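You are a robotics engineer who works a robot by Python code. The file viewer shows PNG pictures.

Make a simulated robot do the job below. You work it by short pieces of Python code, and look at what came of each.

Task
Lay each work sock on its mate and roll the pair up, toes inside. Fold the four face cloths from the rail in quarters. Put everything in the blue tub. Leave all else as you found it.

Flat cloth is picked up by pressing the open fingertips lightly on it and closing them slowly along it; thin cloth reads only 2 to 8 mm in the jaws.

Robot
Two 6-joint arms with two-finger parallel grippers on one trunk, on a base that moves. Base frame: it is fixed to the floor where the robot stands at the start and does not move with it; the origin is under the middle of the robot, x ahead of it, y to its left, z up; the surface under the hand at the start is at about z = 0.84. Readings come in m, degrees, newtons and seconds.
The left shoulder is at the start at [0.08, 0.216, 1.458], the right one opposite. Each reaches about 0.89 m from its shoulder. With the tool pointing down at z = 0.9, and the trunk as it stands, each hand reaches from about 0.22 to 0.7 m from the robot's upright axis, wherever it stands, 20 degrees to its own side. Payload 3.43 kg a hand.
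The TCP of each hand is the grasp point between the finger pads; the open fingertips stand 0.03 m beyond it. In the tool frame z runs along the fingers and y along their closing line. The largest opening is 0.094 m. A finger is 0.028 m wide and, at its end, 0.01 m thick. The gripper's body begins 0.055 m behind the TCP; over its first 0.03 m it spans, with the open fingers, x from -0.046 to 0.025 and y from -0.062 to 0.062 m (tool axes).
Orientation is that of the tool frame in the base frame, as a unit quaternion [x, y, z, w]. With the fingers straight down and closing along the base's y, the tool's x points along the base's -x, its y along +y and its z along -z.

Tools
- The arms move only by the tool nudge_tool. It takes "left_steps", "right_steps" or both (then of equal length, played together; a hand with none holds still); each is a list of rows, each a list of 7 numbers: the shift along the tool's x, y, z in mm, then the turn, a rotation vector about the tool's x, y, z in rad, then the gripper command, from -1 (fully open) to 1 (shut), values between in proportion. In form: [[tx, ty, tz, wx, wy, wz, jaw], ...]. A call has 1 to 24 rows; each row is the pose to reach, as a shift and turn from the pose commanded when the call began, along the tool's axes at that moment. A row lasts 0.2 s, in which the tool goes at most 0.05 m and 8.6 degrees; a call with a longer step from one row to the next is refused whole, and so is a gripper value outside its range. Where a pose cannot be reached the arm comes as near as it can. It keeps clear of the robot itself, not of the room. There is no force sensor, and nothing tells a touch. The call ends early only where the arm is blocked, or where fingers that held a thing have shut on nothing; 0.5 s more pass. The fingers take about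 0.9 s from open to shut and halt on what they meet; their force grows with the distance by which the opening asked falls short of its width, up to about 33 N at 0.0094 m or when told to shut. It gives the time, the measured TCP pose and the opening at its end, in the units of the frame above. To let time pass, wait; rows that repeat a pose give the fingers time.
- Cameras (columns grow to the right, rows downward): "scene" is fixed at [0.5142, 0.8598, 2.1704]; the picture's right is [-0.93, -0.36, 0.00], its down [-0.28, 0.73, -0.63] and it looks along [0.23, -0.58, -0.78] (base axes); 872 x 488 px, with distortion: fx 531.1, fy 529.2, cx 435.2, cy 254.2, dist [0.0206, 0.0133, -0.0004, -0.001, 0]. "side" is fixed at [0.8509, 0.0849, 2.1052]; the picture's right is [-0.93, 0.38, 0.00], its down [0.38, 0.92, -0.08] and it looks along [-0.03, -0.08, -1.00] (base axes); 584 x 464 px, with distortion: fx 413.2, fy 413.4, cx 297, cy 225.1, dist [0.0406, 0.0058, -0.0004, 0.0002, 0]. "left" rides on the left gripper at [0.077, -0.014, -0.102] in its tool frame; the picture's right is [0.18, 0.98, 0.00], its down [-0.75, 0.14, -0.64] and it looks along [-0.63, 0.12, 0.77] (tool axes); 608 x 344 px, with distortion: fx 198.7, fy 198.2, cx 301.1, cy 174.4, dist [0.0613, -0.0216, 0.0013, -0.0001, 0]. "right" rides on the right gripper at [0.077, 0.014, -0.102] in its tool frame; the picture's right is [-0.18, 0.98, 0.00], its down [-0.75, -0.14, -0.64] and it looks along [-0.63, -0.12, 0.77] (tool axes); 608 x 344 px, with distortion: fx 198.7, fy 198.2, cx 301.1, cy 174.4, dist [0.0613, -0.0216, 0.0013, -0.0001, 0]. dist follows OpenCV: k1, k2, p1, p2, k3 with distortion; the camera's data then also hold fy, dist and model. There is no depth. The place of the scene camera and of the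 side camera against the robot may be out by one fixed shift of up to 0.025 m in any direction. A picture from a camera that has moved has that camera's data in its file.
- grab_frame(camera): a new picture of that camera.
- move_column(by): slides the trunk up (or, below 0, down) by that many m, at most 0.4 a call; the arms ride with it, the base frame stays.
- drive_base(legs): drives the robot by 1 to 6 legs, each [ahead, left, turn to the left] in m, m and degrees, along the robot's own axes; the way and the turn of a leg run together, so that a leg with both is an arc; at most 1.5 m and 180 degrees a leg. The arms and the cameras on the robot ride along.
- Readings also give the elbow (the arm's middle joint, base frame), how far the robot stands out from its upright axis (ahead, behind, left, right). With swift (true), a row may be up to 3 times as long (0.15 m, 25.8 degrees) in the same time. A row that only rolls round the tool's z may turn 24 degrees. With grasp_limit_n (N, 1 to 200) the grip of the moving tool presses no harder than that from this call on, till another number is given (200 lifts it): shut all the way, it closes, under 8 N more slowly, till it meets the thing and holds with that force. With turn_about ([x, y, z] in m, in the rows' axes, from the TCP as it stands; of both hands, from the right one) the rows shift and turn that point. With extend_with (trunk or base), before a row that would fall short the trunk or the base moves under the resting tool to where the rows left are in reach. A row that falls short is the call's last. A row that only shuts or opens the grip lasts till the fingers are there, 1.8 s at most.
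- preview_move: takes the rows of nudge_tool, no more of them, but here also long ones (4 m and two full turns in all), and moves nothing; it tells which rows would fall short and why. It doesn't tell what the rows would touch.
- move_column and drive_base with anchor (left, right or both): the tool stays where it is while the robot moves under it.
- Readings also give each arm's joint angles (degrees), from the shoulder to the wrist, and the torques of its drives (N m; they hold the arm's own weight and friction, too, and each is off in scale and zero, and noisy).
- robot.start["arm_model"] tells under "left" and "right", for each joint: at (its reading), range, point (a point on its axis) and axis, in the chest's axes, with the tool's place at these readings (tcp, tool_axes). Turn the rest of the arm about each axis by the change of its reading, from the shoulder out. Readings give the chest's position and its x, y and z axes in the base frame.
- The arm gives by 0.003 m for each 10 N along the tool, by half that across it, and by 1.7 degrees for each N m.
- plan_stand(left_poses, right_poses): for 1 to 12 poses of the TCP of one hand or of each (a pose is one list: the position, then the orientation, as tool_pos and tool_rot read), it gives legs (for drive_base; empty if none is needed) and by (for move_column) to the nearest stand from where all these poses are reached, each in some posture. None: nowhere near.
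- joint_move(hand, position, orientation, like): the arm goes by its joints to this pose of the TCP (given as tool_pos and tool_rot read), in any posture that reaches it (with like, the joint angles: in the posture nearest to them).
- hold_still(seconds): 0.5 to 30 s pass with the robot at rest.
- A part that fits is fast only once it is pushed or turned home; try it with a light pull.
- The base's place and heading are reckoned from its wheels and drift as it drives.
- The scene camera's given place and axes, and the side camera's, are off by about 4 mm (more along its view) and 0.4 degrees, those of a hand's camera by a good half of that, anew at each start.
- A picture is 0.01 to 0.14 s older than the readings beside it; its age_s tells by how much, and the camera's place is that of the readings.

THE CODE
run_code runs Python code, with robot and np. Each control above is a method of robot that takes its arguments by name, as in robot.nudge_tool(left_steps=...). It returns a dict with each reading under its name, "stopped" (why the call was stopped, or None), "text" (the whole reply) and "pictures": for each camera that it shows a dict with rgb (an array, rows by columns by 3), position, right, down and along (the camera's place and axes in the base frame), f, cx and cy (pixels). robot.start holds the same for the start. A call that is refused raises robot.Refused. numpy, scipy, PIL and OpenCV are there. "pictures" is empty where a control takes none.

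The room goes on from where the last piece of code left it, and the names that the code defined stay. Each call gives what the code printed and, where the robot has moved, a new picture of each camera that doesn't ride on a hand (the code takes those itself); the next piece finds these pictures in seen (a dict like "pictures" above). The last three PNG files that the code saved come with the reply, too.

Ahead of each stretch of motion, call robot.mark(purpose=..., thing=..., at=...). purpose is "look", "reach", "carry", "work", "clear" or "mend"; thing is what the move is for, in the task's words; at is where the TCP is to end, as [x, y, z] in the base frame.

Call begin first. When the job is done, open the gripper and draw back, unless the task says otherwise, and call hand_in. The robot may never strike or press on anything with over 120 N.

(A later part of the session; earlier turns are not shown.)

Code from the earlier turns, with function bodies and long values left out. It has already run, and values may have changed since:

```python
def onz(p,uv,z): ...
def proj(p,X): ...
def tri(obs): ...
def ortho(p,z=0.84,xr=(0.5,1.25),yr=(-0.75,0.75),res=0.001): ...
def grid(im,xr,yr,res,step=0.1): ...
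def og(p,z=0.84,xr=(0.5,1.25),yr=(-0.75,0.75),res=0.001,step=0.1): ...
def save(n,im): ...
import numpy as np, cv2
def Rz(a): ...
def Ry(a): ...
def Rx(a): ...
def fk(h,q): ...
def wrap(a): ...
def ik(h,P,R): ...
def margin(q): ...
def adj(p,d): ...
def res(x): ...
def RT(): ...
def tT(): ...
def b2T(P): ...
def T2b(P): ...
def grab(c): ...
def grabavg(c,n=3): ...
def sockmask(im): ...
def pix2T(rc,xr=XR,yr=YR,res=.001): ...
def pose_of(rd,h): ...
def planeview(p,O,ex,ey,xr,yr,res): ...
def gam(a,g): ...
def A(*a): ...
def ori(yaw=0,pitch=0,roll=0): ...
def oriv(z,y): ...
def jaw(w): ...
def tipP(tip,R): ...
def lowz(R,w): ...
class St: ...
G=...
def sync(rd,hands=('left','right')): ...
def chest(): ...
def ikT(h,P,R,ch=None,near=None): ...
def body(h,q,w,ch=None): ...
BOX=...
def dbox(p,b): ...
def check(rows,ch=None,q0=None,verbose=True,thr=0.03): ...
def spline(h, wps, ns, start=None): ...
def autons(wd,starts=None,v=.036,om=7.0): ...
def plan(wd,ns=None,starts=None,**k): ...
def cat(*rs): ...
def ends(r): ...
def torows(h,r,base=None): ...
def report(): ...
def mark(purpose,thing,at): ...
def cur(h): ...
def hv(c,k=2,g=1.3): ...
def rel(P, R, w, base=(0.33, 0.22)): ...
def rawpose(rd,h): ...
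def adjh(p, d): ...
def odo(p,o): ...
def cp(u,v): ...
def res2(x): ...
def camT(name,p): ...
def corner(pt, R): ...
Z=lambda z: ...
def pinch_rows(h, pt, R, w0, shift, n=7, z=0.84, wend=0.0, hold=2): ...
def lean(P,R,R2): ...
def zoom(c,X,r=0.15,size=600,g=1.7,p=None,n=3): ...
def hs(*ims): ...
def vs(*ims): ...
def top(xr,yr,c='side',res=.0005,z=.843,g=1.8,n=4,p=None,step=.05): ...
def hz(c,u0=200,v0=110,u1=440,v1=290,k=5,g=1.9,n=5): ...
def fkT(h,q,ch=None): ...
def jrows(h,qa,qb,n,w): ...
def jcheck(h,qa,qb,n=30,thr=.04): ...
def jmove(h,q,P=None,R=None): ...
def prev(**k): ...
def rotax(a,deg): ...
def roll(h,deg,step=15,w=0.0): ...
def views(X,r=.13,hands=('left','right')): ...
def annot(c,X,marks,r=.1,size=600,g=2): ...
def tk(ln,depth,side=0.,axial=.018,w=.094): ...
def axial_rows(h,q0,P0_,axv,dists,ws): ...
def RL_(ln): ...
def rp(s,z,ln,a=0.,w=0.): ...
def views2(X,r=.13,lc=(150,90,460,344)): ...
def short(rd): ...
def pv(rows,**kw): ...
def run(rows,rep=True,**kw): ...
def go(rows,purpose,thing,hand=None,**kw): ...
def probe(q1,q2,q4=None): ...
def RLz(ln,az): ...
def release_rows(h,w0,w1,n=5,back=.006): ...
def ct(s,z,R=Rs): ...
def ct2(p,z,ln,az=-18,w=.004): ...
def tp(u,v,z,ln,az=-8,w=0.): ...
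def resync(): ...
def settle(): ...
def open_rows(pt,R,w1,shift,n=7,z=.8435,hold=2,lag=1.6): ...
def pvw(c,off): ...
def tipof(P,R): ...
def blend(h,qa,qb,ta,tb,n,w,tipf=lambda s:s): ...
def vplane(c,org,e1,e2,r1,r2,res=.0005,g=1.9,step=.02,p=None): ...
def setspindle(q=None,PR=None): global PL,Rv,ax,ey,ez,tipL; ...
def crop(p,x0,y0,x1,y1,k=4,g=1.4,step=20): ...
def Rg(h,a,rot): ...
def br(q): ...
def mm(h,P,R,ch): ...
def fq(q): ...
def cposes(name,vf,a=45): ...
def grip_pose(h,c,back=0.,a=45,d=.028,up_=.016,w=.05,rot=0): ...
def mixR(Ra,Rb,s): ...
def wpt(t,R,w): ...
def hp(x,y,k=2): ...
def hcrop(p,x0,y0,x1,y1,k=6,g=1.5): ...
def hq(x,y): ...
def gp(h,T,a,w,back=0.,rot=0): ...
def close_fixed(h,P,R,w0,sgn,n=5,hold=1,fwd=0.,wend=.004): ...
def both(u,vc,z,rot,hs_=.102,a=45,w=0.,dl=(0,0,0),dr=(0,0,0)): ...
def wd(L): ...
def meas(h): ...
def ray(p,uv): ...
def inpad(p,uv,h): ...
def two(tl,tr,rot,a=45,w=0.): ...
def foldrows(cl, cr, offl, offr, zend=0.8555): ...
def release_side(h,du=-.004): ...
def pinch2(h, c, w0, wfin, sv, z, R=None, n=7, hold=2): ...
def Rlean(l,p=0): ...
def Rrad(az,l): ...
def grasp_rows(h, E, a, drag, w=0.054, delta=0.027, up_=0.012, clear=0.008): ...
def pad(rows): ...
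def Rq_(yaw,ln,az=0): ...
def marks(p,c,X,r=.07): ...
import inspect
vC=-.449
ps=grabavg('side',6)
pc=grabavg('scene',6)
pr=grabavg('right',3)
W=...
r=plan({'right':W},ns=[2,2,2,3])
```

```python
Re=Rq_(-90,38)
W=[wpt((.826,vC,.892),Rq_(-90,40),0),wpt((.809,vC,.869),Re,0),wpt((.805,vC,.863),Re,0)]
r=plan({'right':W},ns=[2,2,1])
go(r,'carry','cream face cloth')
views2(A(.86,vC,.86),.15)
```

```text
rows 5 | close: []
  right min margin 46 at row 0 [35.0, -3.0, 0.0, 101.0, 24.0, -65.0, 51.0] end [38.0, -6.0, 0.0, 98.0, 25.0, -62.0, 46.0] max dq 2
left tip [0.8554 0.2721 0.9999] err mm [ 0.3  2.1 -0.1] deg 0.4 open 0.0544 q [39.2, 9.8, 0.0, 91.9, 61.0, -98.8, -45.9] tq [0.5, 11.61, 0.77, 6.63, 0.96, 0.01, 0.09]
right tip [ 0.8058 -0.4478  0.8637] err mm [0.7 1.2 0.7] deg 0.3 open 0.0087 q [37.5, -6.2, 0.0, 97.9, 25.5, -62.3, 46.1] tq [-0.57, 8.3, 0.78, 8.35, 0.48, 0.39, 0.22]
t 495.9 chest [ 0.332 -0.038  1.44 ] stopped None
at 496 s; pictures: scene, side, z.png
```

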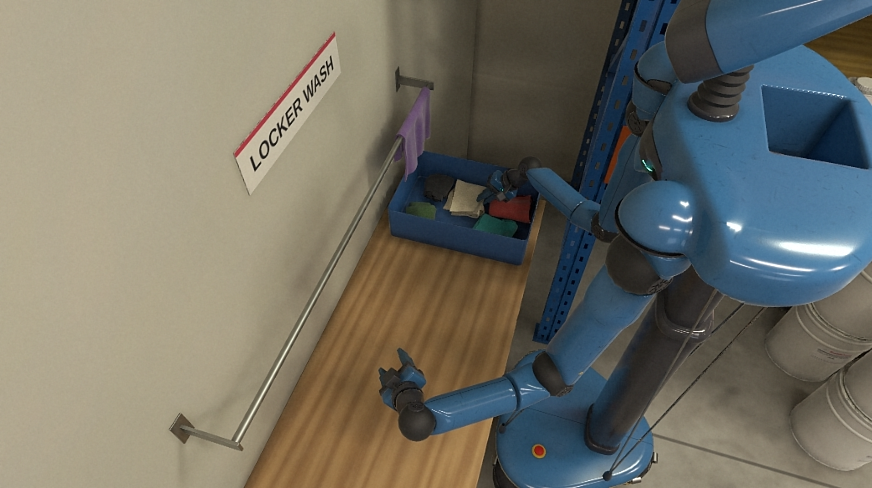

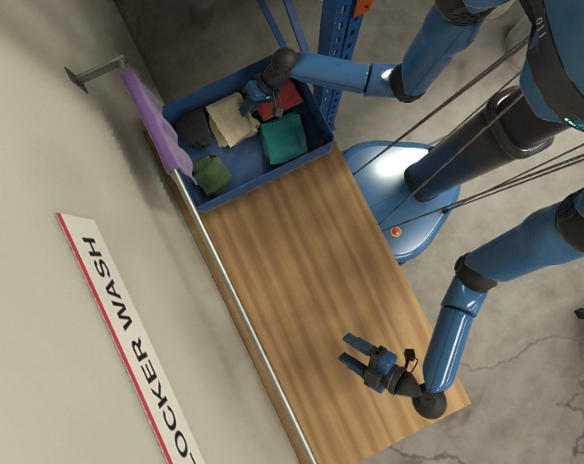

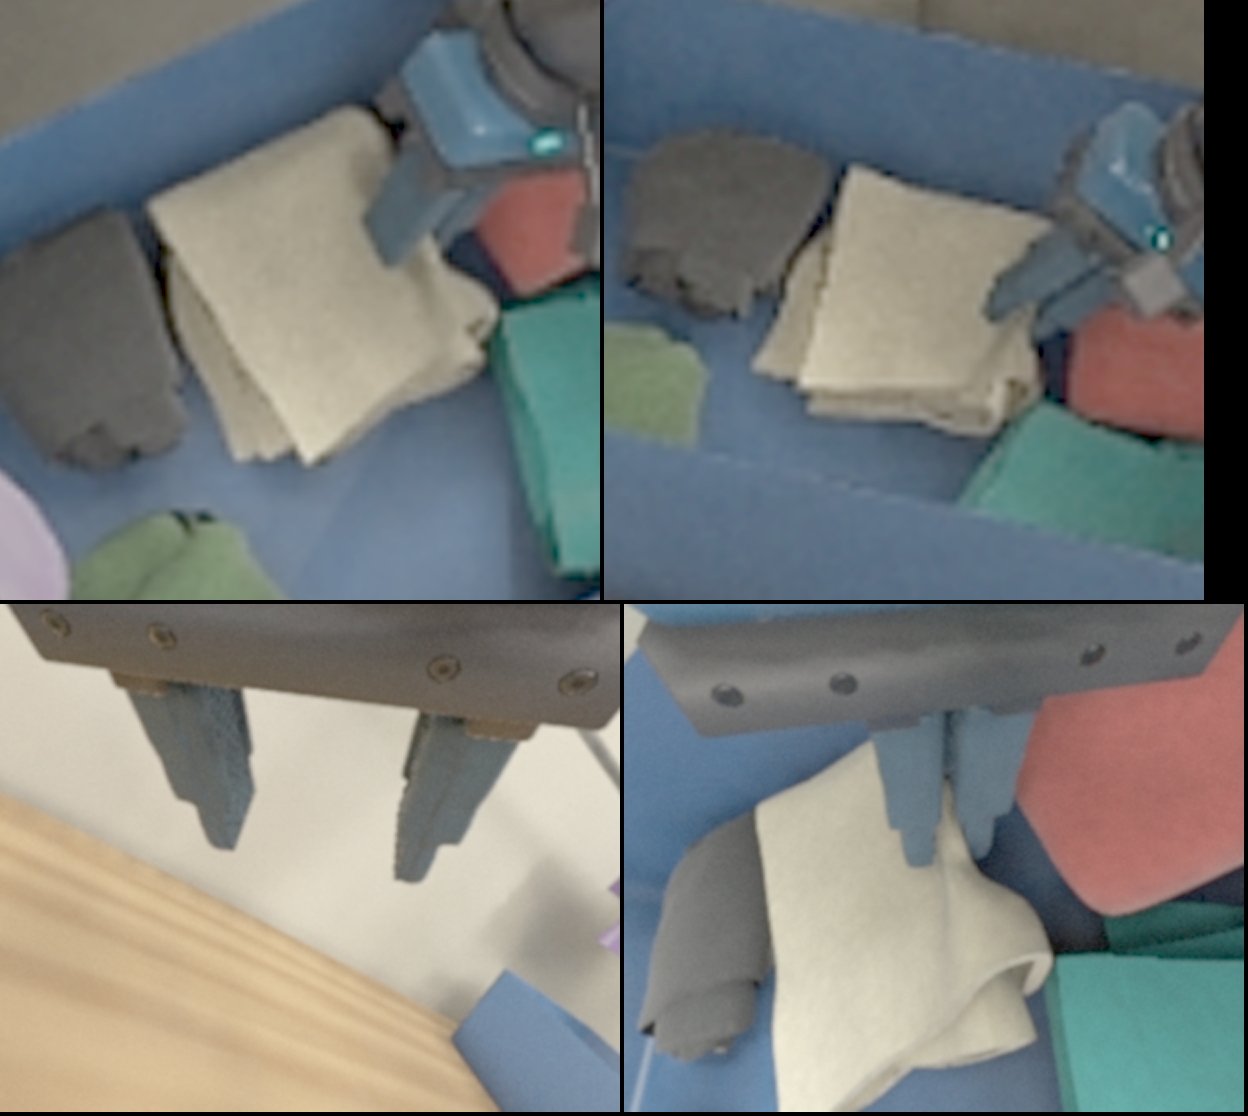

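```python
ps=grabavg('side',8);pc=grabavg('scene',8);pr=grabavg('right',3)
save('a.png',hs(crop(ps,195,85,275,165,10,1.4),crop(pc,430,165,500,235,11,1.4)))
save('b.png',hcrop(pr,150,150,420,344,5,1.1))
save('c.png',top((.74,.98),(-.56,-.32),'side',res=.0003,z=.855,g=1.3,p=ps,step=.02))
```

```text
at 496 s; pictures: a.png, b.png, c.png
```

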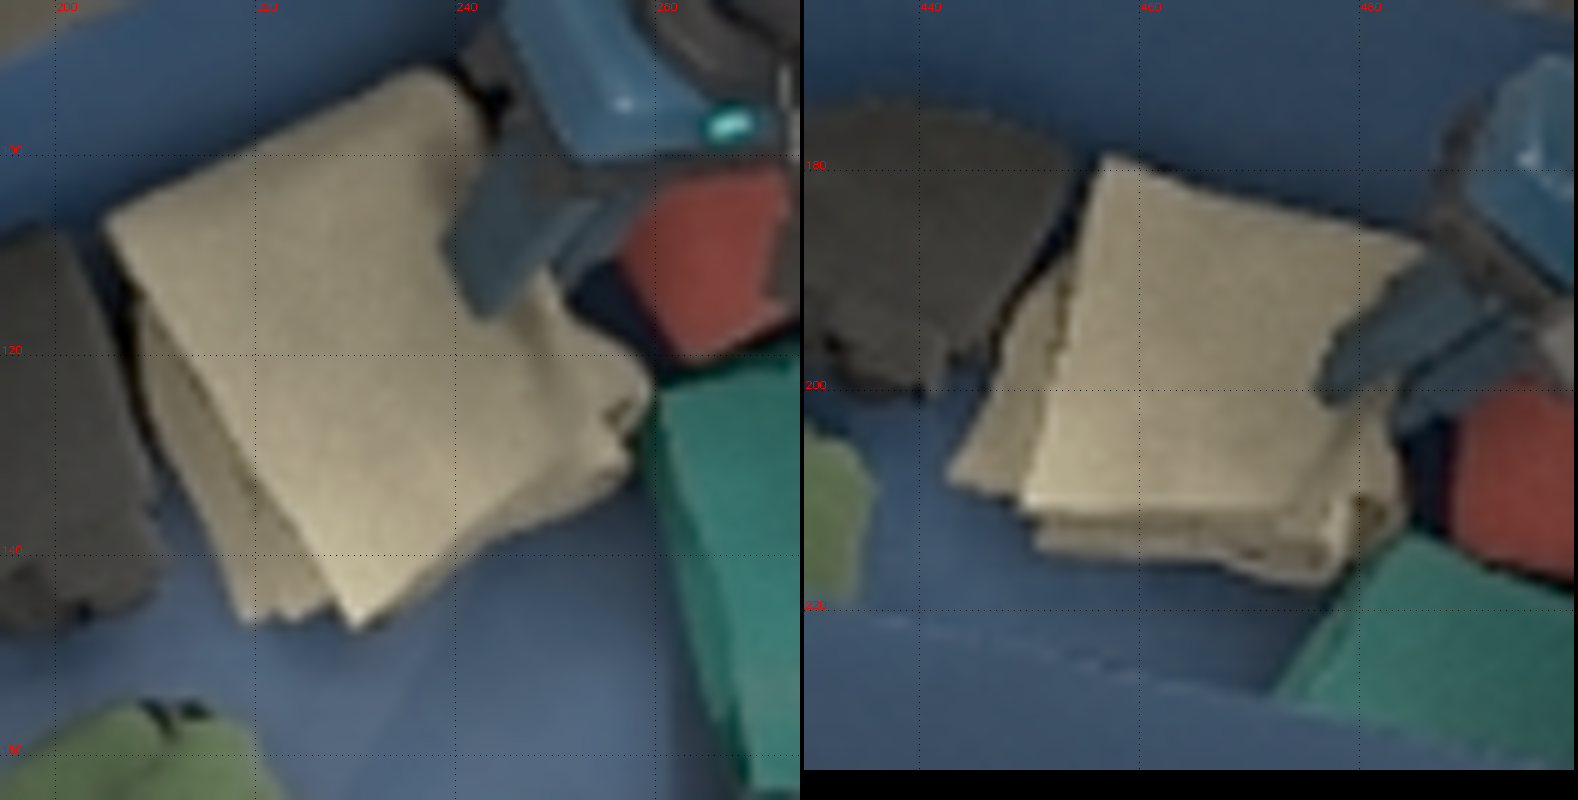

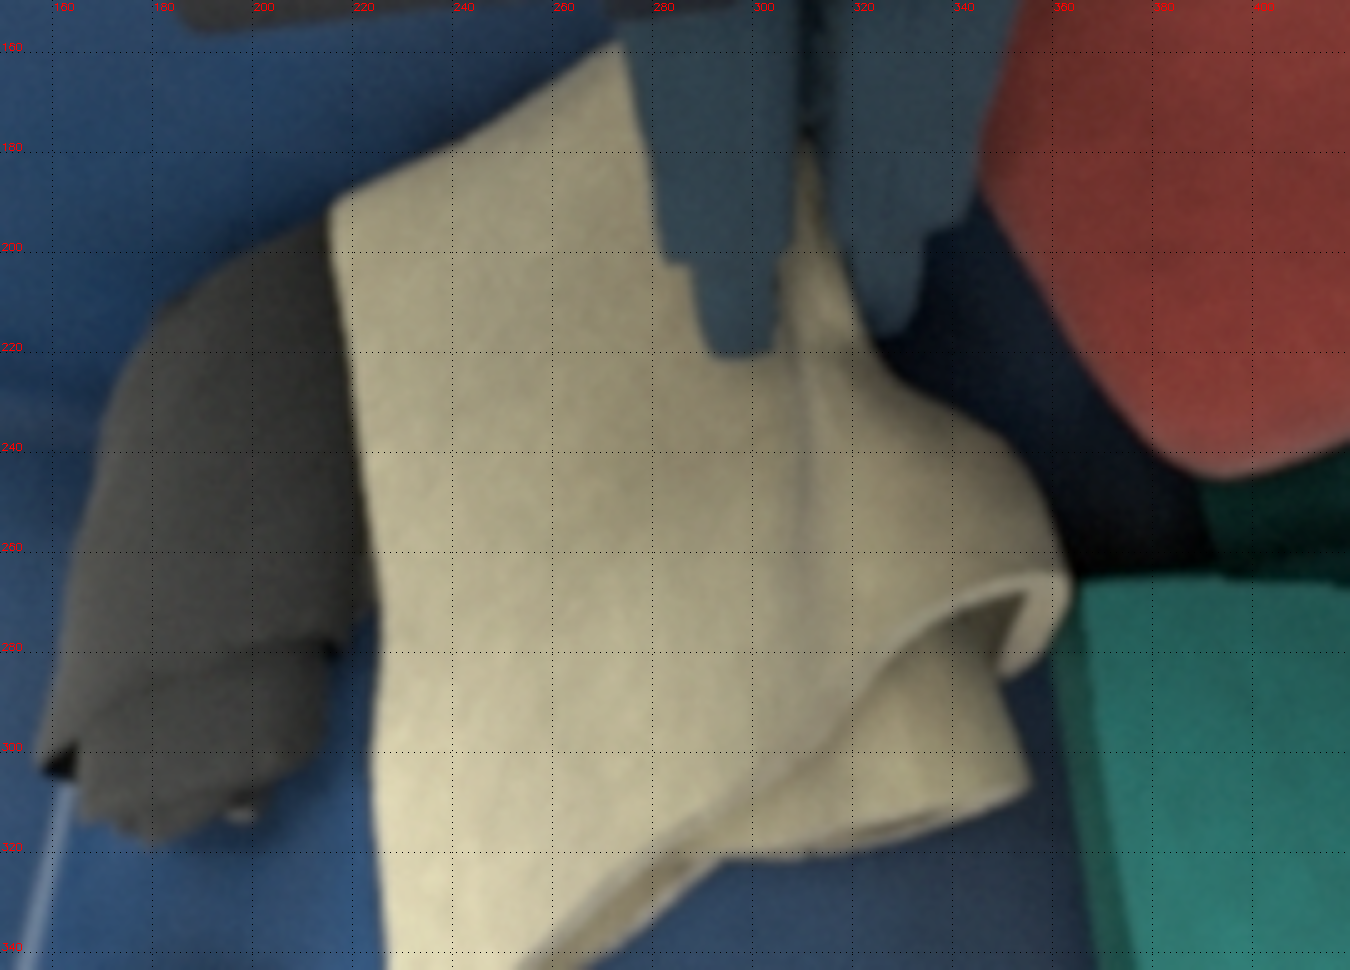

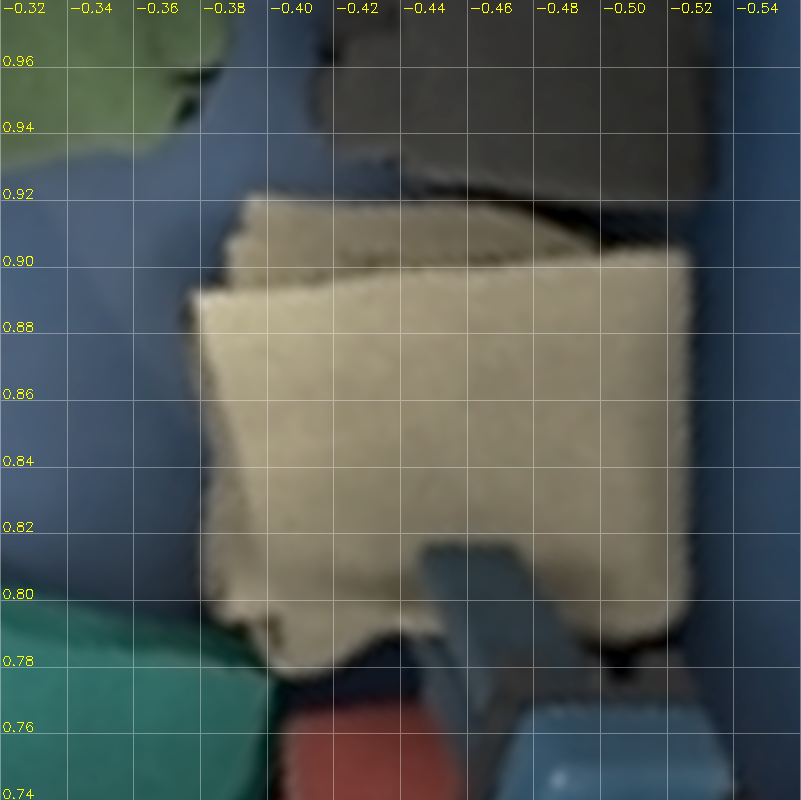

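```python
for px in [(473,40),(470,150)]:
    d=ray(pc,px)[0];o=np.array(pc['position']);s=(1.112-o[0])/d[0];print(o+s*d)
print(onz(pc,(556,178),0.))
# purple corners
save('a.png',hs(crop(ps,110,55,210,200,6,1.2),crop(pc,385,75,450,190,7,1.2)))
Re=Rq_(-90,38)
P,R,_=cur('right');yu=R[:,1]*np.sign(R[2,1]);print(yu,R[:,2])
rel=[(P,R,.012),(P+yu*.003,R,.024),(P+yu*.008-R[:,2]*.003,R,.028),(P+yu*.010-R[:,2]*.016,R,.028),(P+yu*.012-R[:,2]*.034,R,.03),(P+yu*.018-R[:,2]*.055,R,.032)]
DZ=.09
EL=A(1.0025,-.265,1.067);ER=A(.997,-.495,1.061)
preR=gp('right',ER+Z(.016+DZ),46,.052,.095);preL=gp('left',EL+Z(.016+DZ),46,.054,.095)
print(tipof(*preR[:2]),tipof(*preL[:2]),preR[1].round(2))
from scipy.spatial.transform import Rotation as Ro
print(np.degrees(Ro.from_matrix(preR[1]@R.T).magnitude()),np.degrees(Ro.from_matrix(preL[1]@cur('left')[1].T).magnitude()))
```

```text
[ 1.112  -1.5575  0.7984]
[ 1.112  -1.6589  0.0343]
[ 0.5731 -1.6033  0.    ]
[0.788  0.     0.6157] [ 0.6157  0.     -0.788 ]
[ 0.931  -0.5633  1.167 ] [ 0.9365 -0.1967  1.173 ] [[-0.   -0.72  0.69]
 [-0.    0.69  0.72]
 [-1.    0.   -0.  ]]
124.72139969236581 45.01053275841089
at 496 s; pictures: a.png
```

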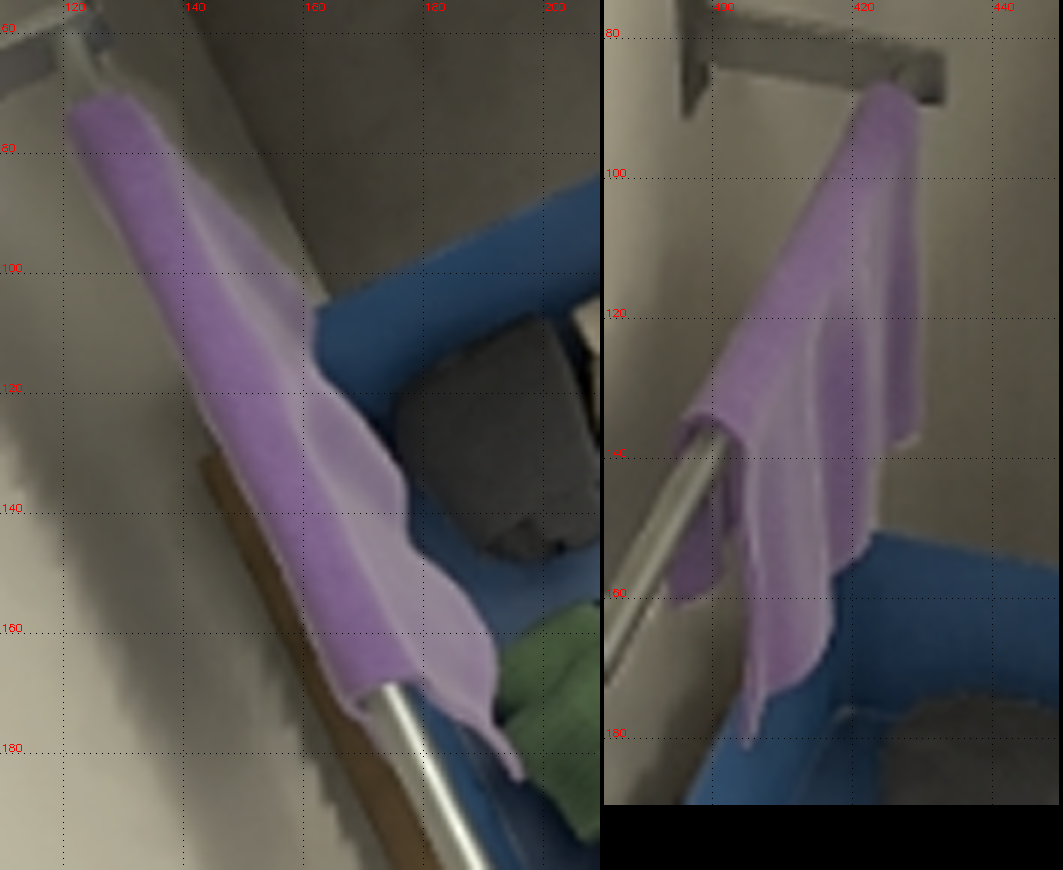

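```python
R1=preR[1]
Wr=[wpt((.775,-.452,.985),mixR(R,R1,.12),.04),wpt((.81,-.475,1.075),mixR(R,R1,.42),.05),wpt((.87,-.525,1.14),mixR(R,R1,.75),.052),preR]
rr=rel+plan({'right':Wr},ns=[3,5,6,5],starts={'right':rel[-1]})['right']
Pl,Rl,wl=cur('left')
Wl=[wpt((.865,.16,1.07),mixR(Rl,preL[1],.25),.054),wpt((.89,-.04,1.15),mixR(Rl,preL[1],.7),.054),preL]
rl=[cur('left')]*7+plan({'left':Wl},ns=[5,7,6])['left']
rows=pad({'right':rr,'left':rl})
check(rows,thr=.04);pv(rows)
```

```text
rows 25 | close: [(('right', 'tubR', 'arm'), 0.03, 'body', 0), (('right', 'tubN', 'arm'), 0.036, 'body', 4), (('right', 'rack', 'arm'), 0.002, 'fore', 17), (('right', 'table', 'tip'), 0.014, 'tip', 1)]
  right min margin 16 at row 24 [53.0, 44.0, 0.0, 45.0, 90.0, -99.0, -91.0] end [53.0, 44.0, 0.0, 45.0, 90.0, -99.0, -91.0] max dq 13
  left min margin 16 at row 0 [39.0, 10.0, 0.0, 92.0, 61.0, -99.0, -46.0] end [-29.0, 11.0, 0.0, 100.0, 39.0, -27.0, -36.0] max dq 5
at 496 s; pictures: scene, side
```

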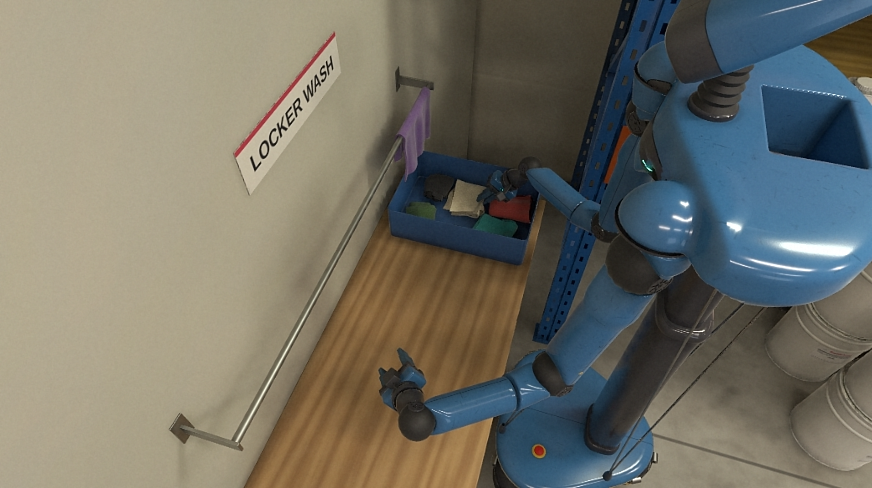

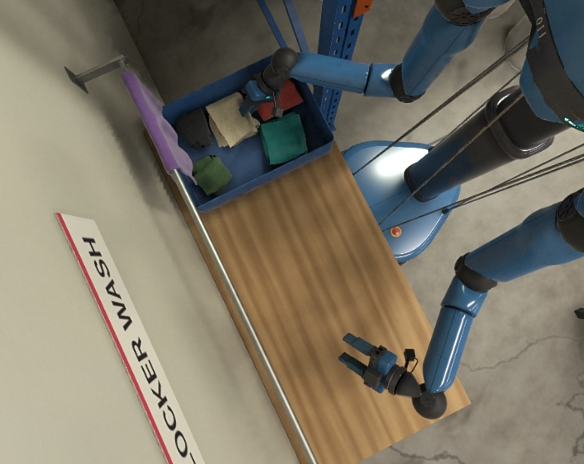

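```python
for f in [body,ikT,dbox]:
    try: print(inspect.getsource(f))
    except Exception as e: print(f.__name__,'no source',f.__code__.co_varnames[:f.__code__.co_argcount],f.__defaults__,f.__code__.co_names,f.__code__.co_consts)
print({k:(v if not isinstance(v,dict) else list(v)) for k,v in G.rd.items() if k not in('text','pictures')})
```

```text
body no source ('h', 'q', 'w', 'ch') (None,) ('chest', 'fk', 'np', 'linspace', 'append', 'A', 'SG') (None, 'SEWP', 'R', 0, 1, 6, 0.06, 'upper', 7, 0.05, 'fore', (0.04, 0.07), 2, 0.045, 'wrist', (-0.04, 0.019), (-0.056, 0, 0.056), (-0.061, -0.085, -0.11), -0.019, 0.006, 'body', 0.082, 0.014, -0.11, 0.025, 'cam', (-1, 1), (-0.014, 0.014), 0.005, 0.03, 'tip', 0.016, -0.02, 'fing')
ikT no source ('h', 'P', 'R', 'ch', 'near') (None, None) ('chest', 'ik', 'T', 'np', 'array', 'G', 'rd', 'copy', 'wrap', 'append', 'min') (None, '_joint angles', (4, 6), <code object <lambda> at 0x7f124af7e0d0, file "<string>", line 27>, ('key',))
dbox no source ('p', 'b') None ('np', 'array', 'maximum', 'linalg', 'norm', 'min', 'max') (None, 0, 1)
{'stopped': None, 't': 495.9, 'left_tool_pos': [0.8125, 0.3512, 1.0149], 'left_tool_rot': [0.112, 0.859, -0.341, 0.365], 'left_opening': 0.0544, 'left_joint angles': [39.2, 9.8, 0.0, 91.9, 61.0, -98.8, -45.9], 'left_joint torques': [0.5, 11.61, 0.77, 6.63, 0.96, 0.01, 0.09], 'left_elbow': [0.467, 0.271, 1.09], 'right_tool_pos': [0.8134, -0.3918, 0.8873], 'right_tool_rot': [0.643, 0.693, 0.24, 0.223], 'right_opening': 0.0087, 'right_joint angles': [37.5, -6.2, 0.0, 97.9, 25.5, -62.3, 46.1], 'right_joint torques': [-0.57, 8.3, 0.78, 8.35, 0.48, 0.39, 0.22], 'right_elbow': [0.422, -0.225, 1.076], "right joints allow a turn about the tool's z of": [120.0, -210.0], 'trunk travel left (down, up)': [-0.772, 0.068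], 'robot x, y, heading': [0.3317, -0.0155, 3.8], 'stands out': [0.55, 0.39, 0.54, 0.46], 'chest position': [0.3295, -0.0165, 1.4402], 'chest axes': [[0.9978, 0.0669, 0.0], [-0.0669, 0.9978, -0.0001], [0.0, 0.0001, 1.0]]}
at 496 s; pictures: none, as the robot has not moved
```

```python
def track(h,rows,ch=None,show=True,box='rack'):
    q=None;out=[]
    for i,(P_,R_,w_) in enumerate(rows):
        q=ikT(h,P_,R_,ch,q)
        if q is None: print(i,'no ik');return None
        b=body(h,q,w_,ch)
        ds=[(dbox(x[0],BOX[box])-x[1],x[2],x[0]) for x in b]
        m=min(ds,key=lambda x:x[0]);out.append(m[0])
        if show:
            el=[x[0] for x in b if x[2]=='fore']
            print(i,np.round(q).tolist(),'el',el[0].round(3),'wr',el[-1].round(3),'clr %.3f'%m[0],m[1])
    return out
b=body('right',np.array(G.rd['right_joint angles']),.01);print(b[0],len(b))
track('right',rr)
```

```text
(array([ 0.4103, -0.2544,  1.4402]), 0.06, 'upper') 42
0 [38.0, -6.0, 0.0, 98.0, 25.0, -62.0, 46.0] el [ 0.409 -0.253  1.076] wr [ 0.66  -0.449  1.048] clr 0.077 fore
1 [37.0, -6.0, 0.0, 98.0, 25.0, -63.0, 47.0] el [ 0.41  -0.254  1.076] wr [ 0.663 -0.449  1.05 ] clr 0.078 fore
2 [37.0, -6.0, 0.0, 99.0, 25.0, -63.0, 47.0] el [ 0.411 -0.255  1.076] wr [ 0.665 -0.449  1.055] clr 0.079 fore
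3 [38.0, -7.0, 0.0, 102.0, 25.0, -66.0, 48.0] el [ 0.407 -0.252  1.076] wr [ 0.658 -0.449  1.067] clr 0.076 fore
4 [39.0, -8.0, 0.0, 105.0, 25.0, -68.0, 48.0] el [ 0.401 -0.247  1.076] wr [ 0.649 -0.449  1.082] clr 0.073 fore
5 [40.0, -9.0, 0.0, 110.0, 25.0, -72.0, 48.0] el [ 0.397 -0.243  1.077] wr [ 0.641 -0.449  1.103] clr 0.070 fore
6 [42.0, -10.0, 0.0, 114.0, 27.0, -73.0, 43.0] el [ 0.39  -0.236  1.077] wr [ 0.625 -0.449  1.119] clr 0.062 fore
7 [44.0, -11.0, 0.0, 118.0, 30.0, -74.0, 38.0] el [ 0.386 -0.231  1.078] wr [ 0.612 -0.451  1.133] clr 0.053 fore
8 [46.0, -11.0, 0.0, 120.0, 33.0, -75.0, 33.0] el [ 0.386 -0.229  1.078] wr [ 0.603 -0.453  1.145] clr 0.046 fore
9 [48.0, -11.0, 0.0, 121.0, 38.0, -75.0, 25.0] el [ 0.386 -0.228  1.078] wr [ 0.595 -0.459  1.152] clr 0.038 fore
10 [50.0, -11.0, 0.0, 122.0, 43.0, -75.0, 17.0] el [ 0.391 -0.232  1.077] wr [ 0.591 -0.469  1.157] clr 0.030 fore
11 [51.0, -9.0, 0.0, 121.0, 48.0, -75.0, 10.0] el [ 0.398 -0.239  1.077] wr [ 0.59  -0.481  1.16 ] clr 0.023 fore
12 [53.0, -7.0, 0.0, 119.0, 54.0, -76.0, 2.0] el [ 0.406 -0.249  1.076] wr [ 0.592 -0.495  1.163] clr 0.018 fore
13 [54.0, -5.0, 0.0, 117.0, 59.0, -76.0, -5.0] el [ 0.415 -0.261  1.076] wr [ 0.595 -0.511  1.163] clr 0.017 fore
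14 [55.0, -2.0, 0.0, 114.0, 64.0, -77.0, -12.0] el [ 0.425 -0.276  1.077] wr [ 0.601 -0.528  1.163] clr 0.009 fore
15 [56.0, 1.0, 0.0, 111.0, 68.0, -79.0, -19.0] el [ 0.436 -0.292  1.079] wr [ 0.609 -0.548  1.163] clr 0.006 fore
16 [56.0, 5.0, 0.0, 106.0, 72.0, -80.0, -26.0] el [ 0.448 -0.311  1.083] wr [ 0.619 -0.569  1.163] clr 0.006 fore
17 [56.0, 9.0, 0.0, 101.0, 76.0, -82.0, -34.0] el [ 0.461 -0.331  1.088] wr [ 0.632 -0.591  1.163] clr 0.002 fore
18 [56.0, 13.0, 0.0, 96.0, 80.0, -84.0, -41.0] el [ 0.475 -0.352  1.095] wr [ 0.647 -0.613  1.162] clr 0.006 fore
19 [56.0, 17.0, 0.0, 90.0, 83.0, -86.0, -48.0] el [ 0.489 -0.373  1.105] wr [ 0.663 -0.635  1.161] clr 0.003 fore
20 [56.0, 21.0, 0.0, 83.0, 86.0, -88.0, -56.0] el [ 0.504 -0.393  1.117] wr [ 0.681 -0.655  1.162] clr 0.009 fore
21 [55.0, 26.0, 0.0, 76.0, 88.0, -91.0, -63.0] el [ 0.52  -0.413  1.131] wr [ 0.7   -0.675  1.162] clr 0.007 fore
22 [54.0, 31.0, 0.0, 68.0, 89.0, -93.0, -71.0] el [ 0.537 -0.434  1.15 ] wr [ 0.721 -0.695  1.164] clr 0.003 upper
23 [54.0, 37.0, 0.0, 58.0, 90.0, -96.0, -80.0] el [ 0.556 -0.455  1.174] wr [ 0.744 -0.714  1.165] clr 0.004 upper
24 [53.0, 44.0, 0.0, 45.0, 90.0, -99.0, -91.0] el [ 0.578 -0.478  1.207] wr [ 0.768 -0.732  1.167] clr 0.008 upper
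at 496 s; pictures: none, as the robot has not moved
```

```python
import cv2
def overlay(p,segs,box,k):
    im=crop(p,*box,k,1.6).copy()
    for a_,b_,col in segs:
        pts=[np.ravel(proj(p,A(*a_)+(A(*b_)-A(*a_))*t)) for t in np.linspace(0,1,12)]
        pts=[(int((x-box[0]+.5)*k),int((y-box[1]+.5)*k)) for x,y in pts]
        for q in pts: cv2.circle(im,q,2,col,-1)
    return im
segs=[((.5,-.485,0),(.5,-.485,1.5),(255,255,0))]
save('a.png',hs(overlay(pc,segs,(510,0,700,360),3),overlay(ps,segs,(280,0,420,180),5)))
```

```text
at 496 s; pictures: a.png
```

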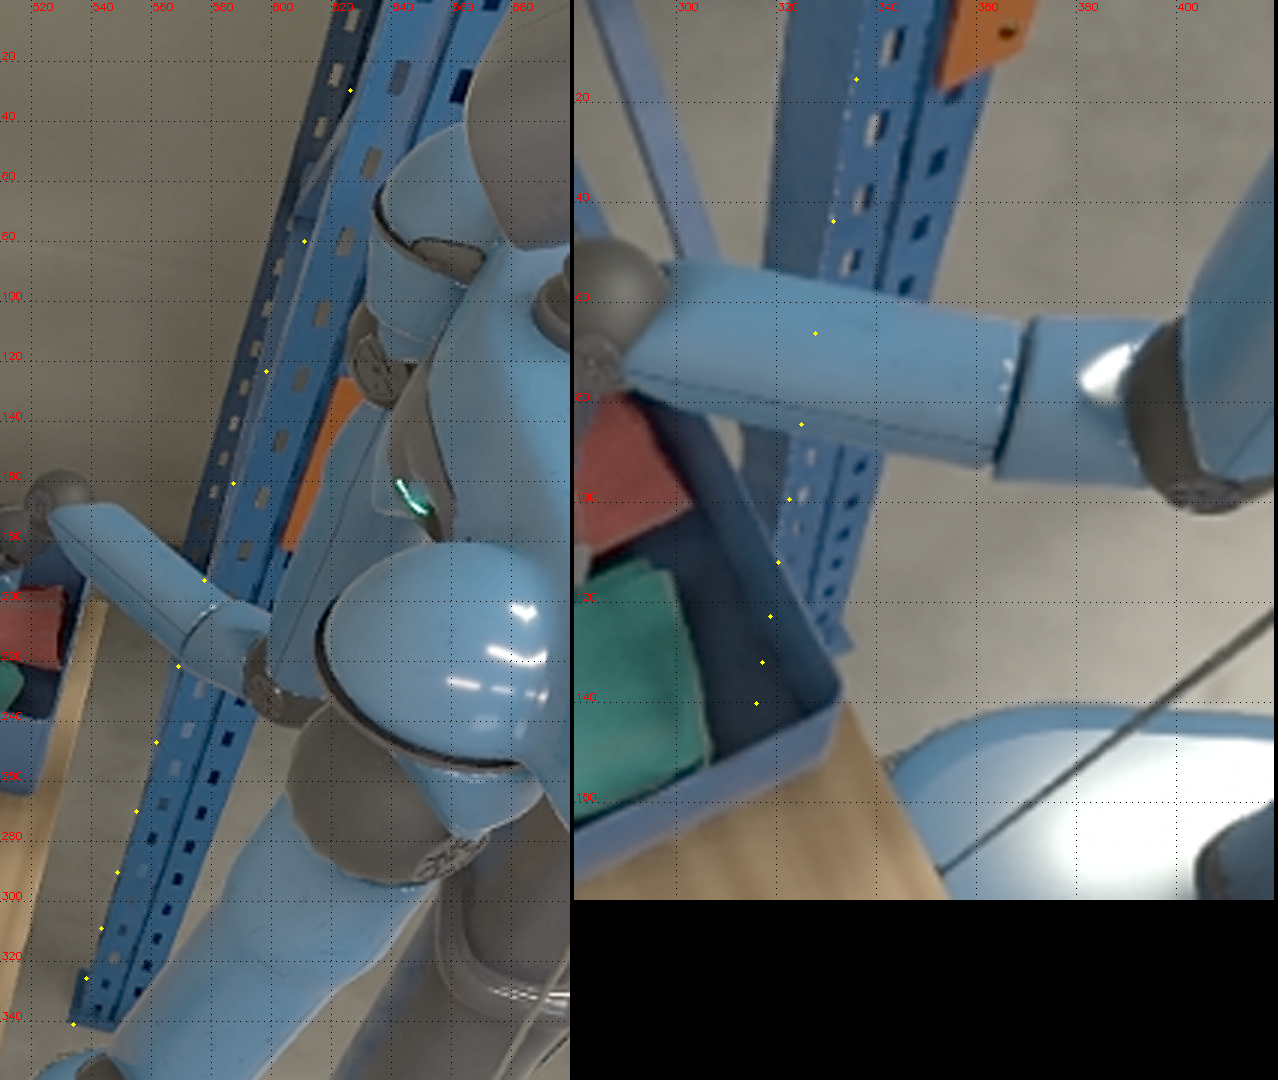

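```python
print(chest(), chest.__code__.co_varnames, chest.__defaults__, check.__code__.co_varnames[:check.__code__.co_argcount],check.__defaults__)
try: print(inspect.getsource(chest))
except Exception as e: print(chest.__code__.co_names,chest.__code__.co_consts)
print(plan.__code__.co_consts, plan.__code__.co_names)
```

```text
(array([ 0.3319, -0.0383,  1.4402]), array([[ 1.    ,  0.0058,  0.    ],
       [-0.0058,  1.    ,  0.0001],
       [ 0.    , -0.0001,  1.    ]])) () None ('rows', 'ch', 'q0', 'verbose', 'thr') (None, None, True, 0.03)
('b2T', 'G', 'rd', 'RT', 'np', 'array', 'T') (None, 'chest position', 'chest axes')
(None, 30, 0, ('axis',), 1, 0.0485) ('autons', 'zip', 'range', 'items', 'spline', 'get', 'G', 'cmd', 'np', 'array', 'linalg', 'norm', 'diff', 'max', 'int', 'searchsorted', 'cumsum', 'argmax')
at 496 s; pictures: none, as the robot has not moved
```

```python
def chz(z): c_,R_=chest();return (A(c_[0],c_[1],z),R_)
def bywrist(w_,R_,op): return wpt(A(*w_)+.235*R_[:,2],R_,op)
DZ=.09
preR=gp('right',A(.95,-.523,1.077+DZ),41,.052,0);R1=preR[1]
Wr=[bywrist((.655,-.46,1.145),mixR(R,R1,.14),.04),bywrist((.69,-.53,1.17),mixR(R,R1,.45),.05),bywrist((.735,-.615,1.17),mixR(R,R1,.77),.052),preR]
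for w_ in Wr: print(tipof(*w_[:2]))
rr=rel+plan({'right':Wr},ns=[3,5,5,4],starts={'right':rel[-1]})['right']
track('right',rr)
def sh(r,dz): return [(p_+Z(dz),R_,w_) for p_,R_,w_ in r]
save_cmd=dict(G.cmd);save_w=dict(G.w)
G.cmd['right']=(preR[0]-Z(DZ),preR[1]);G.w['right']=.052
gr=grasp_rows('right',ER,46,.046,w=.052,up_=.014)
G.cmd.update(save_cmd);G.w.update(save_w)
for z in (1.35,1.32):
    print(z);track('right',gr,chz(z))
```

```text
[ 0.8298 -0.4605  0.988 ]
[ 0.9069 -0.4978  1.0856]
[ 0.9464 -0.5148  1.1484]
[ 0.95  -0.523  1.167]
0 [38.0, -6.0, 0.0, 98.0, 25.0, -62.0, 46.0] el [ 0.409 -0.253  1.076] wr [ 0.66  -0.449  1.048] clr 0.077 fore
1 [37.0, -6.0, 0.0, 98.0, 25.0, -63.0, 47.0] el [ 0.41  -0.254  1.076] wr [ 0.663 -0.449  1.05 ] clr 0.078 fore
2 [37.0, -6.0, 0.0, 99.0, 25.0, -63.0, 47.0] el [ 0.411 -0.255  1.076] wr [ 0.665 -0.449  1.055] clr 0.079 fore
3 [38.0, -7.0, 0.0, 102.0, 25.0, -66.0, 48.0] el [ 0.407 -0.252  1.076] wr [ 0.658 -0.449  1.067] clr 0.076 fore
4 [39.0, -8.0, 0.0, 105.0, 25.0, -68.0, 48.0] el [ 0.401 -0.247  1.076] wr [ 0.649 -0.449  1.082] clr 0.073 fore
5 [40.0, -9.0, 0.0, 110.0, 25.0, -72.0, 48.0] el [ 0.397 -0.243  1.077] wr [ 0.641 -0.449  1.103] clr 0.070 fore
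6 [40.0, -8.0, 0.0, 112.0, 26.0, -72.0, 45.0] el [ 0.402 -0.247  1.076] wr [ 0.645 -0.451  1.119] clr 0.070 fore
7 [40.0, -6.0, 0.0, 113.0, 28.0, -72.0, 41.0] el [ 0.408 -0.253  1.076] wr [ 0.65  -0.454  1.133] clr 0.070 fore
8 [40.0, -5.0, 0.0, 114.0, 30.0, -71.0, 36.0] el [ 0.416 -0.259  1.076] wr [ 0.655 -0.46   1.145] clr 0.069 fore
9 [40.0, -3.0, 0.0, 113.0, 34.0, -70.0, 29.0] el [ 0.424 -0.267  1.077] wr [ 0.66  -0.469  1.153] clr 0.066 fore
10 [41.0, -1.0, 0.0, 112.0, 38.0, -69.0, 22.0] el [ 0.435 -0.277  1.078] wr [ 0.666 -0.482  1.159] clr 0.064 fore
11 [42.0, 2.0, 0.0, 110.0, 43.0, -68.0, 14.0] el [ 0.447 -0.289  1.08 ] wr [ 0.674 -0.497  1.164] clr 0.060 fore
12 [43.0, 5.0, 0.0, 107.0, 48.0, -67.0, 5.0] el [ 0.459 -0.301  1.083] wr [ 0.683 -0.514  1.168] clr 0.055 fore
13 [44.0, 8.0, 0.0, 104.0, 54.0, -67.0, -4.0] el [ 0.47  -0.314  1.086] wr [ 0.69 -0.53  1.17] clr 0.052 fore
14 [45.0, 10.0, 0.0, 101.0, 60.0, -68.0, -13.0] el [ 0.48  -0.326  1.09 ] wr [ 0.698 -0.546  1.171] clr 0.051 fore
15 [46.0, 13.0, 0.0, 98.0, 65.0, -69.0, -22.0] el [ 0.491 -0.339  1.095] wr [ 0.706 -0.563  1.172] clr 0.045 fore
16 [46.0, 16.0, 0.0, 93.0, 71.0, -70.0, -31.0] el [ 0.503 -0.353  1.102] wr [ 0.716 -0.58   1.172] clr 0.043 fore
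17 [47.0, 19.0, 0.0, 89.0, 76.0, -73.0, -41.0] el [ 0.513 -0.367  1.11 ] wr [ 0.726 -0.597  1.172] clr 0.044 fore
18 [48.0, 22.0, 0.0, 84.0, 80.0, -76.0, -50.0] el [ 0.524 -0.381  1.118] wr [ 0.735 -0.615  1.17 ] clr 0.038 fore
19 [48.0, 25.0, 0.0, 79.0, 84.0, -79.0, -58.0] el [ 0.534 -0.394  1.127] wr [ 0.744 -0.631  1.169] clr 0.036 fore
20 [49.0, 28.0, 0.0, 74.0, 86.0, -82.0, -66.0] el [ 0.544 -0.407  1.138] wr [ 0.753 -0.647  1.168] clr 0.029 upper
21 [49.0, 31.0, 0.0, 68.0, 89.0, -86.0, -75.0] el [ 0.554 -0.421  1.15 ] wr [ 0.763 -0.663  1.168] clr 0.024 upper
22 [49.0, 35.0, 0.0, 62.0, 90.0, -90.0, -83.0] el [ 0.565 -0.434  1.164] wr [ 0.773 -0.677  1.167] clr 0.022 upper
1.35
0 [46.0, 36.0, 0.0, 60.0, 90.0, -90.0, -84.0] el [ 0.578 -0.431  1.079] wr [ 0.798 -0.663  1.076] clr 0.035 upper
1 [44.0, 38.0, 0.0, 57.0, 90.0, -90.0, -85.0] el [ 0.59  -0.43   1.087] wr [ 0.819 -0.654  1.075] clr 0.045 upper
2 [43.0, 38.0, 0.0, 57.0, 90.0, -89.0, -86.0] el [ 0.595 -0.426  1.087] wr [ 0.829 -0.643  1.075] clr 0.050 upper
3 [41.0, 38.0, 0.0, 56.0, 90.0, -88.0, -86.0] el [ 0.598 -0.422  1.087] wr [ 0.836 -0.635  1.075] clr 0.054 upper
4 [41.0, 38.0, 0.0, 56.0, 90.0, -87.0, -86.0] el [ 0.6   -0.421  1.088] wr [ 0.84  -0.632  1.075] clr 0.055 upper
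5 [41.0, 37.0, 0.0, 58.0, 90.0, -88.0, -85.0] el [ 0.595 -0.419  1.083] wr [ 0.834 -0.632  1.075] clr 0.054 upper
6 [43.0, 34.0, 0.0, 63.0, 90.0, -89.0, -83.0] el [ 0.583 -0.415  1.072] wr [ 0.817 -0.632  1.076] clr 0.049 upper
7 [44.0, 31.0, 0.0, 69.0, 90.0, -91.0, -80.0] el [ 0.566 -0.408  1.059] wr [ 0.794 -0.632  1.077] clr 0.041 upper
8 [44.0, 31.0, 0.0, 68.0, 90.0, -91.0, -80.0] el [ 0.567 -0.409  1.06 ] wr [ 0.794 -0.633  1.077] clr 0.041 upper
9 [44.0, 32.0, 0.0, 67.0, 90.0, -91.0, -81.0] el [ 0.571 -0.412  1.064] wr [ 0.798 -0.636  1.077] clr 0.041 upper
10 [44.0, 33.0, 0.0, 65.0, 90.0, -90.0, -82.0] el [ 0.574 -0.416  1.068] wr [ 0.803 -0.639  1.077] clr 0.042 upper
11 [44.0, 34.0, 0.0, 63.0, 90.0, -90.0, -82.0] el [ 0.578 -0.419  1.072] wr [ 0.807 -0.643  1.077] clr 0.042 upper
12 [44.0, 35.0, 0.0, 61.0, 90.0, -90.0, -83.0] el [ 0.582 -0.422  1.077] wr [ 0.811 -0.646  1.077] clr 0.043 upper
13 [44.0, 36.0, 0.0, 61.0, 90.0, -90.0, -84.0] el [ 0.584 -0.424  1.078] wr [ 0.812 -0.647  1.077] clr 0.044 upper
1.32
0 [46.0, 36.0, 0.0, 65.0, 90.0, -90.0, -79.0] el [ 0.579 -0.432  1.05 ] wr [ 0.798 -0.663  1.076] clr 0.035 upper
1 [44.0, 38.0, 0.0, 62.0, 90.0, -90.0, -80.0] el [ 0.59  -0.431  1.057] wr [ 0.819 -0.654  1.075] clr 0.045 upper
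2 [43.0, 38.0, 0.0, 62.0, 90.0, -89.0, -80.0] el [ 0.595 -0.426  1.057] wr [ 0.829 -0.643  1.075] clr 0.050 upper
3 [41.0, 38.0, 0.0, 62.0, 90.0, -88.0, -80.0] el [ 0.598 -0.423  1.058] wr [ 0.836 -0.635  1.075] clr 0.054 upper
4 [41.0, 38.0, 0.0, 62.0, 90.0, -87.0, -80.0] el [ 0.6   -0.421  1.058] wr [ 0.84  -0.632  1.075] clr 0.055 upper
5 [41.0, 37.0, 0.0, 63.0, 90.0, -88.0, -79.0] el [ 0.596 -0.42   1.054] wr [ 0.834 -0.632  1.075] clr 0.054 upper
6 [43.0, 35.0, 0.0, 68.0, 90.0, -89.0, -78.0] el [ 0.584 -0.416  1.044] wr [ 0.817 -0.632  1.076] clr 0.049 upper
7 [44.0, 32.0, 0.0, 73.0, 90.0, -91.0, -75.0] el [ 0.568 -0.41   1.031] wr [ 0.794 -0.632  1.077] clr 0.041 upper
8 [44.0, 32.0, 0.0, 73.0, 90.0, -91.0, -75.0] el [ 0.569 -0.411  1.032] wr [ 0.794 -0.633  1.077] clr 0.041 upper
9 [44.0, 33.0, 0.0, 71.0, 90.0, -91.0, -76.0] el [ 0.572 -0.414  1.036] wr [ 0.798 -0.636  1.077] clr 0.042 upper
10 [44.0, 34.0, 0.0, 70.0, 90.0, -90.0, -77.0] el [ 0.576 -0.417  1.04 ] wr [ 0.803 -0.639  1.077] clr 0.042 upper
11 [44.0, 35.0, 0.0, 68.0, 90.0, -90.0, -77.0] el [ 0.579 -0.42   1.044] wr [ 0.807 -0.643  1.077] clr 0.043 upper
12 [44.0, 36.0, 0.0, 66.0, 90.0, -90.0, -78.0] el [ 0.583 -0.423  1.048] wr [ 0.811 -0.646  1.077] clr 0.043 upper
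13 [44.0, 36.0, 0.0, 65.0, 90.0, -90.0, -78.0] el [ 0.584 -0.425  1.049] wr [ 0.812 -0.647  1.077] clr 0.044 upper
at 496 s; pictures: none, as the robot has not moved
```

```python
preL=gp('left',EL+Z(.016+DZ),46,.054,.085)
G.cmd['left']=(preL[0]-Z(DZ),preL[1]);G.w['left']=.054
gl=grasp_rows('left',EL,48,.04,up_=.014)
G.cmd.update(save_cmd);G.w.update(save_w)
for z in (1.44,1.41,1.38,1.35):
    print(z)
    for h,rows_ in (('right',[(preR[0]-Z(DZ),preR[1],.05),gr[1],gr[4],gr[7],gr[-1]]),('left',[(preL[0]-Z(DZ),preL[1],.05),gl[1],gl[4],gl[7],gl[-1]])):
        q=None
        for P_,R_,w_ in rows_:
            q=ikT(h,P_,R_,chz(z),q)
            print('  ',h,None if q is None else (np.round(q).tolist(),round(float(margin(h,q)),0)))
```

```text
1.44
Traceback (most recent call last):
  File "code179", line 11, in <module>
    print('  ',h,None if q is None else (np.round(q).tolist(),round(float(margin(h,q)),0)))
                                                                          ~~~~~~^^^^^
TypeError: margin() takes 1 positional argument but 2 were given
at 496 s; pictures: none, as the robot has not moved
```

```python
for z in (1.44,1.41,1.38,1.35):
    print(z)
    for h,rows_ in (('right',[(preR[0]-Z(DZ),preR[1],.05),gr[1],gr[4],gr[7],gr[-1]]),('left',[(preL[0]-Z(DZ),preL[1],.05),gl[1],gl[4],gl[7],gl[-1]])):
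        q=None
        for P_,R_,w_ in rows_:
            q=ikT(h,P_,R_,chz(z),q)
            print('  ',h,None if q is None else (np.round(q).tolist(),round(float(margin(q)),0)))
print([ (j.get('range')) for j in robot.start['arm_model']['right']['joints']] if 'joints' in robot.start['arm_model']['right'] else robot.start['arm_model']['right'])
```

```text
1.44
   right ([49.0, 38.0, 0.0, 40.0, 90.0, -90.0, -102.0], 25.0)
   right ([44.0, 44.0, 0.0, 28.0, 90.0, -90.0, -108.0], 25.0)
   right ([41.0, 45.0, 0.0, 27.0, 91.0, -87.0, -108.0], 25.0)
   right ([44.0, 33.0, 0.0, 49.0, 90.0, -91.0, -98.0], 24.0)
   right ([44.0, 40.0, 0.0, 36.0, 90.0, -90.0, -104.0], 25.0)
   left ([-30.0, 11.0, 0.0, 84.0, 73.0, -17.0, -72.0], 63.0)
   left ([-33.0, 21.0, 0.0, 70.0, 87.0, -14.0, -87.0], 68.0)
   left ([-34.0, 30.0, 0.0, 56.0, 109.0, -14.0, -109.0], 54.0)
   left ([-35.0, 27.0, 0.0, 60.0, 103.0, -13.0, -103.0], 58.0)
   left ([-34.0, 25.0, 0.0, 63.0, 96.0, -14.0, -96.0], 61.0)
1.41
   right ([49.0, 36.0, 0.0, 49.0, 90.0, -90.0, -95.0], 25.0)
   right ([44.0, 40.0, 0.0, 41.0, 90.0, -90.0, -98.0], 25.0)
   right ([41.0, 40.0, 0.0, 41.0, 90.0, -87.0, -98.0], 28.0)
   right ([44.0, 32.0, 0.0, 57.0, 90.0, -91.0, -91.0], 24.0)
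   right ([44.0, 37.0, 0.0, 47.0, 90.0, -90.0, -96.0], 25.0)
   left ([-30.0, 11.0, 0.0, 90.0, 58.0, -19.0, -56.0], 57.0)
   left ([-33.0, 21.0, 0.0, 76.0, 67.0, -15.0, -66.0], 71.0)
   left ([-34.0, 29.0, 0.0, 63.0, 84.0, -14.0, -84.0], 61.0)
   left ([-35.0, 26.0, 0.0, 67.0, 76.0, -13.0, -76.0], 65.0)
   left ([-34.0, 25.0, 0.0, 70.0, 73.0, -14.0, -73.0], 68.0)
1.38
   right ([49.0, 35.0, 0.0, 57.0, 90.0, -90.0, -88.0], 25.0)
   right ([44.0, 39.0, 0.0, 50.0, 90.0, -90.0, -91.0], 25.0)
   right ([41.0, 39.0, 0.0, 50.0, 90.0, -87.0, -92.0], 28.0)
   right ([44.0, 31.0, 0.0, 63.0, 90.0, -91.0, -85.0], 24.0)
   right ([44.0, 36.0, 0.0, 55.0, 90.0, -90.0, -89.0], 25.0)
   left ([-30.0, 11.0, 0.0, 94.0, 47.0, -22.0, -44.0], 53.0)
   left ([-33.0, 21.0, 0.0, 81.0, 52.0, -18.0, -50.0], 66.0)
   left ([-34.0, 28.0, 0.0, 68.0, 63.0, -15.0, -63.0], 66.0)
   left ([-35.0, 26.0, 0.0, 72.0, 56.0, -15.0, -55.0], 70.0)
   left ([-34.0, 25.0, 0.0, 75.0, 55.0, -17.0, -54.0], 72.0)
1.35
   right ([49.0, 35.0, 0.0, 62.0, 90.0, -90.0, -83.0], 25.0)
   right ([44.0, 38.0, 0.0, 57.0, 90.0, -90.0, -85.0], 25.0)
   right ([41.0, 38.0, 0.0, 56.0, 90.0, -87.0, -86.0], 28.0)
   right ([44.0, 31.0, 0.0, 69.0, 90.0, -91.0, -80.0], 24.0)
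   right ([44.0, 36.0, 0.0, 61.0, 90.0, -90.0, -84.0], 25.0)
   left ([-30.0, 12.0, 0.0, 98.0, 39.0, -26.0, -36.0], 49.0)
   left ([-33.0, 21.0, 0.0, 85.0, 42.0, -22.0, -40.0], 62.0)
   left ([-34.0, 29.0, 0.0, 73.0, 49.0, -18.0, -48.0], 71.0)
   left ([-35.0, 27.0, 0.0, 77.0, 43.0, -18.0, -41.0], 70.0)
   left ([-34.0, 25.0, 0.0, 80.0, 44.0, -20.0, -42.0], 67.0)
{'at': [2.44, 28.16, 0.0, 77.19, 0.01, -105.45, -2.36], 'range': [[-107.0, 107.0], [-66.0, 124.0], [0.0, 0.0], [2.0, 147.0], [-164.0, 164.0], [-115.0, 115.0], [-172.0, 172.0]], 'point': [[0.0796, -0.2157, 0.1021], [0.0796, -0.2156, 0.0002], [0.1309, -0.2178, -0.0956], [0.2832, -0.2243, -0.3018], [0.3909, -0.2289, -0.3105], [0.5989, -0.2378, -0.2533], [0.5988, -0.2378, -0.3233]], 'axis': [[0.0003, 0.0, -1.0], [-0.0426, -0.9991, 0.0], [0.0, 0.0, 0.0], [-0.0426, -0.9991, 0.0], [0.9634, -0.0411, 0.265], [-0.0425, -0.9991, -0.0002], [-0.0015, 0.0003, -1.0]], 'slides': [False, False, False, False, False, False, False], 'tcp': [0.5986, -0.2377, -0.4583], 'tool_axes': [[-1.0, 0.0014, 0.0015], [0.0014, 1.0, 0.0003], [-0.0015, 0.0003, -1.0]]}
at 496 s; pictures: none, as the robot has not moved
```

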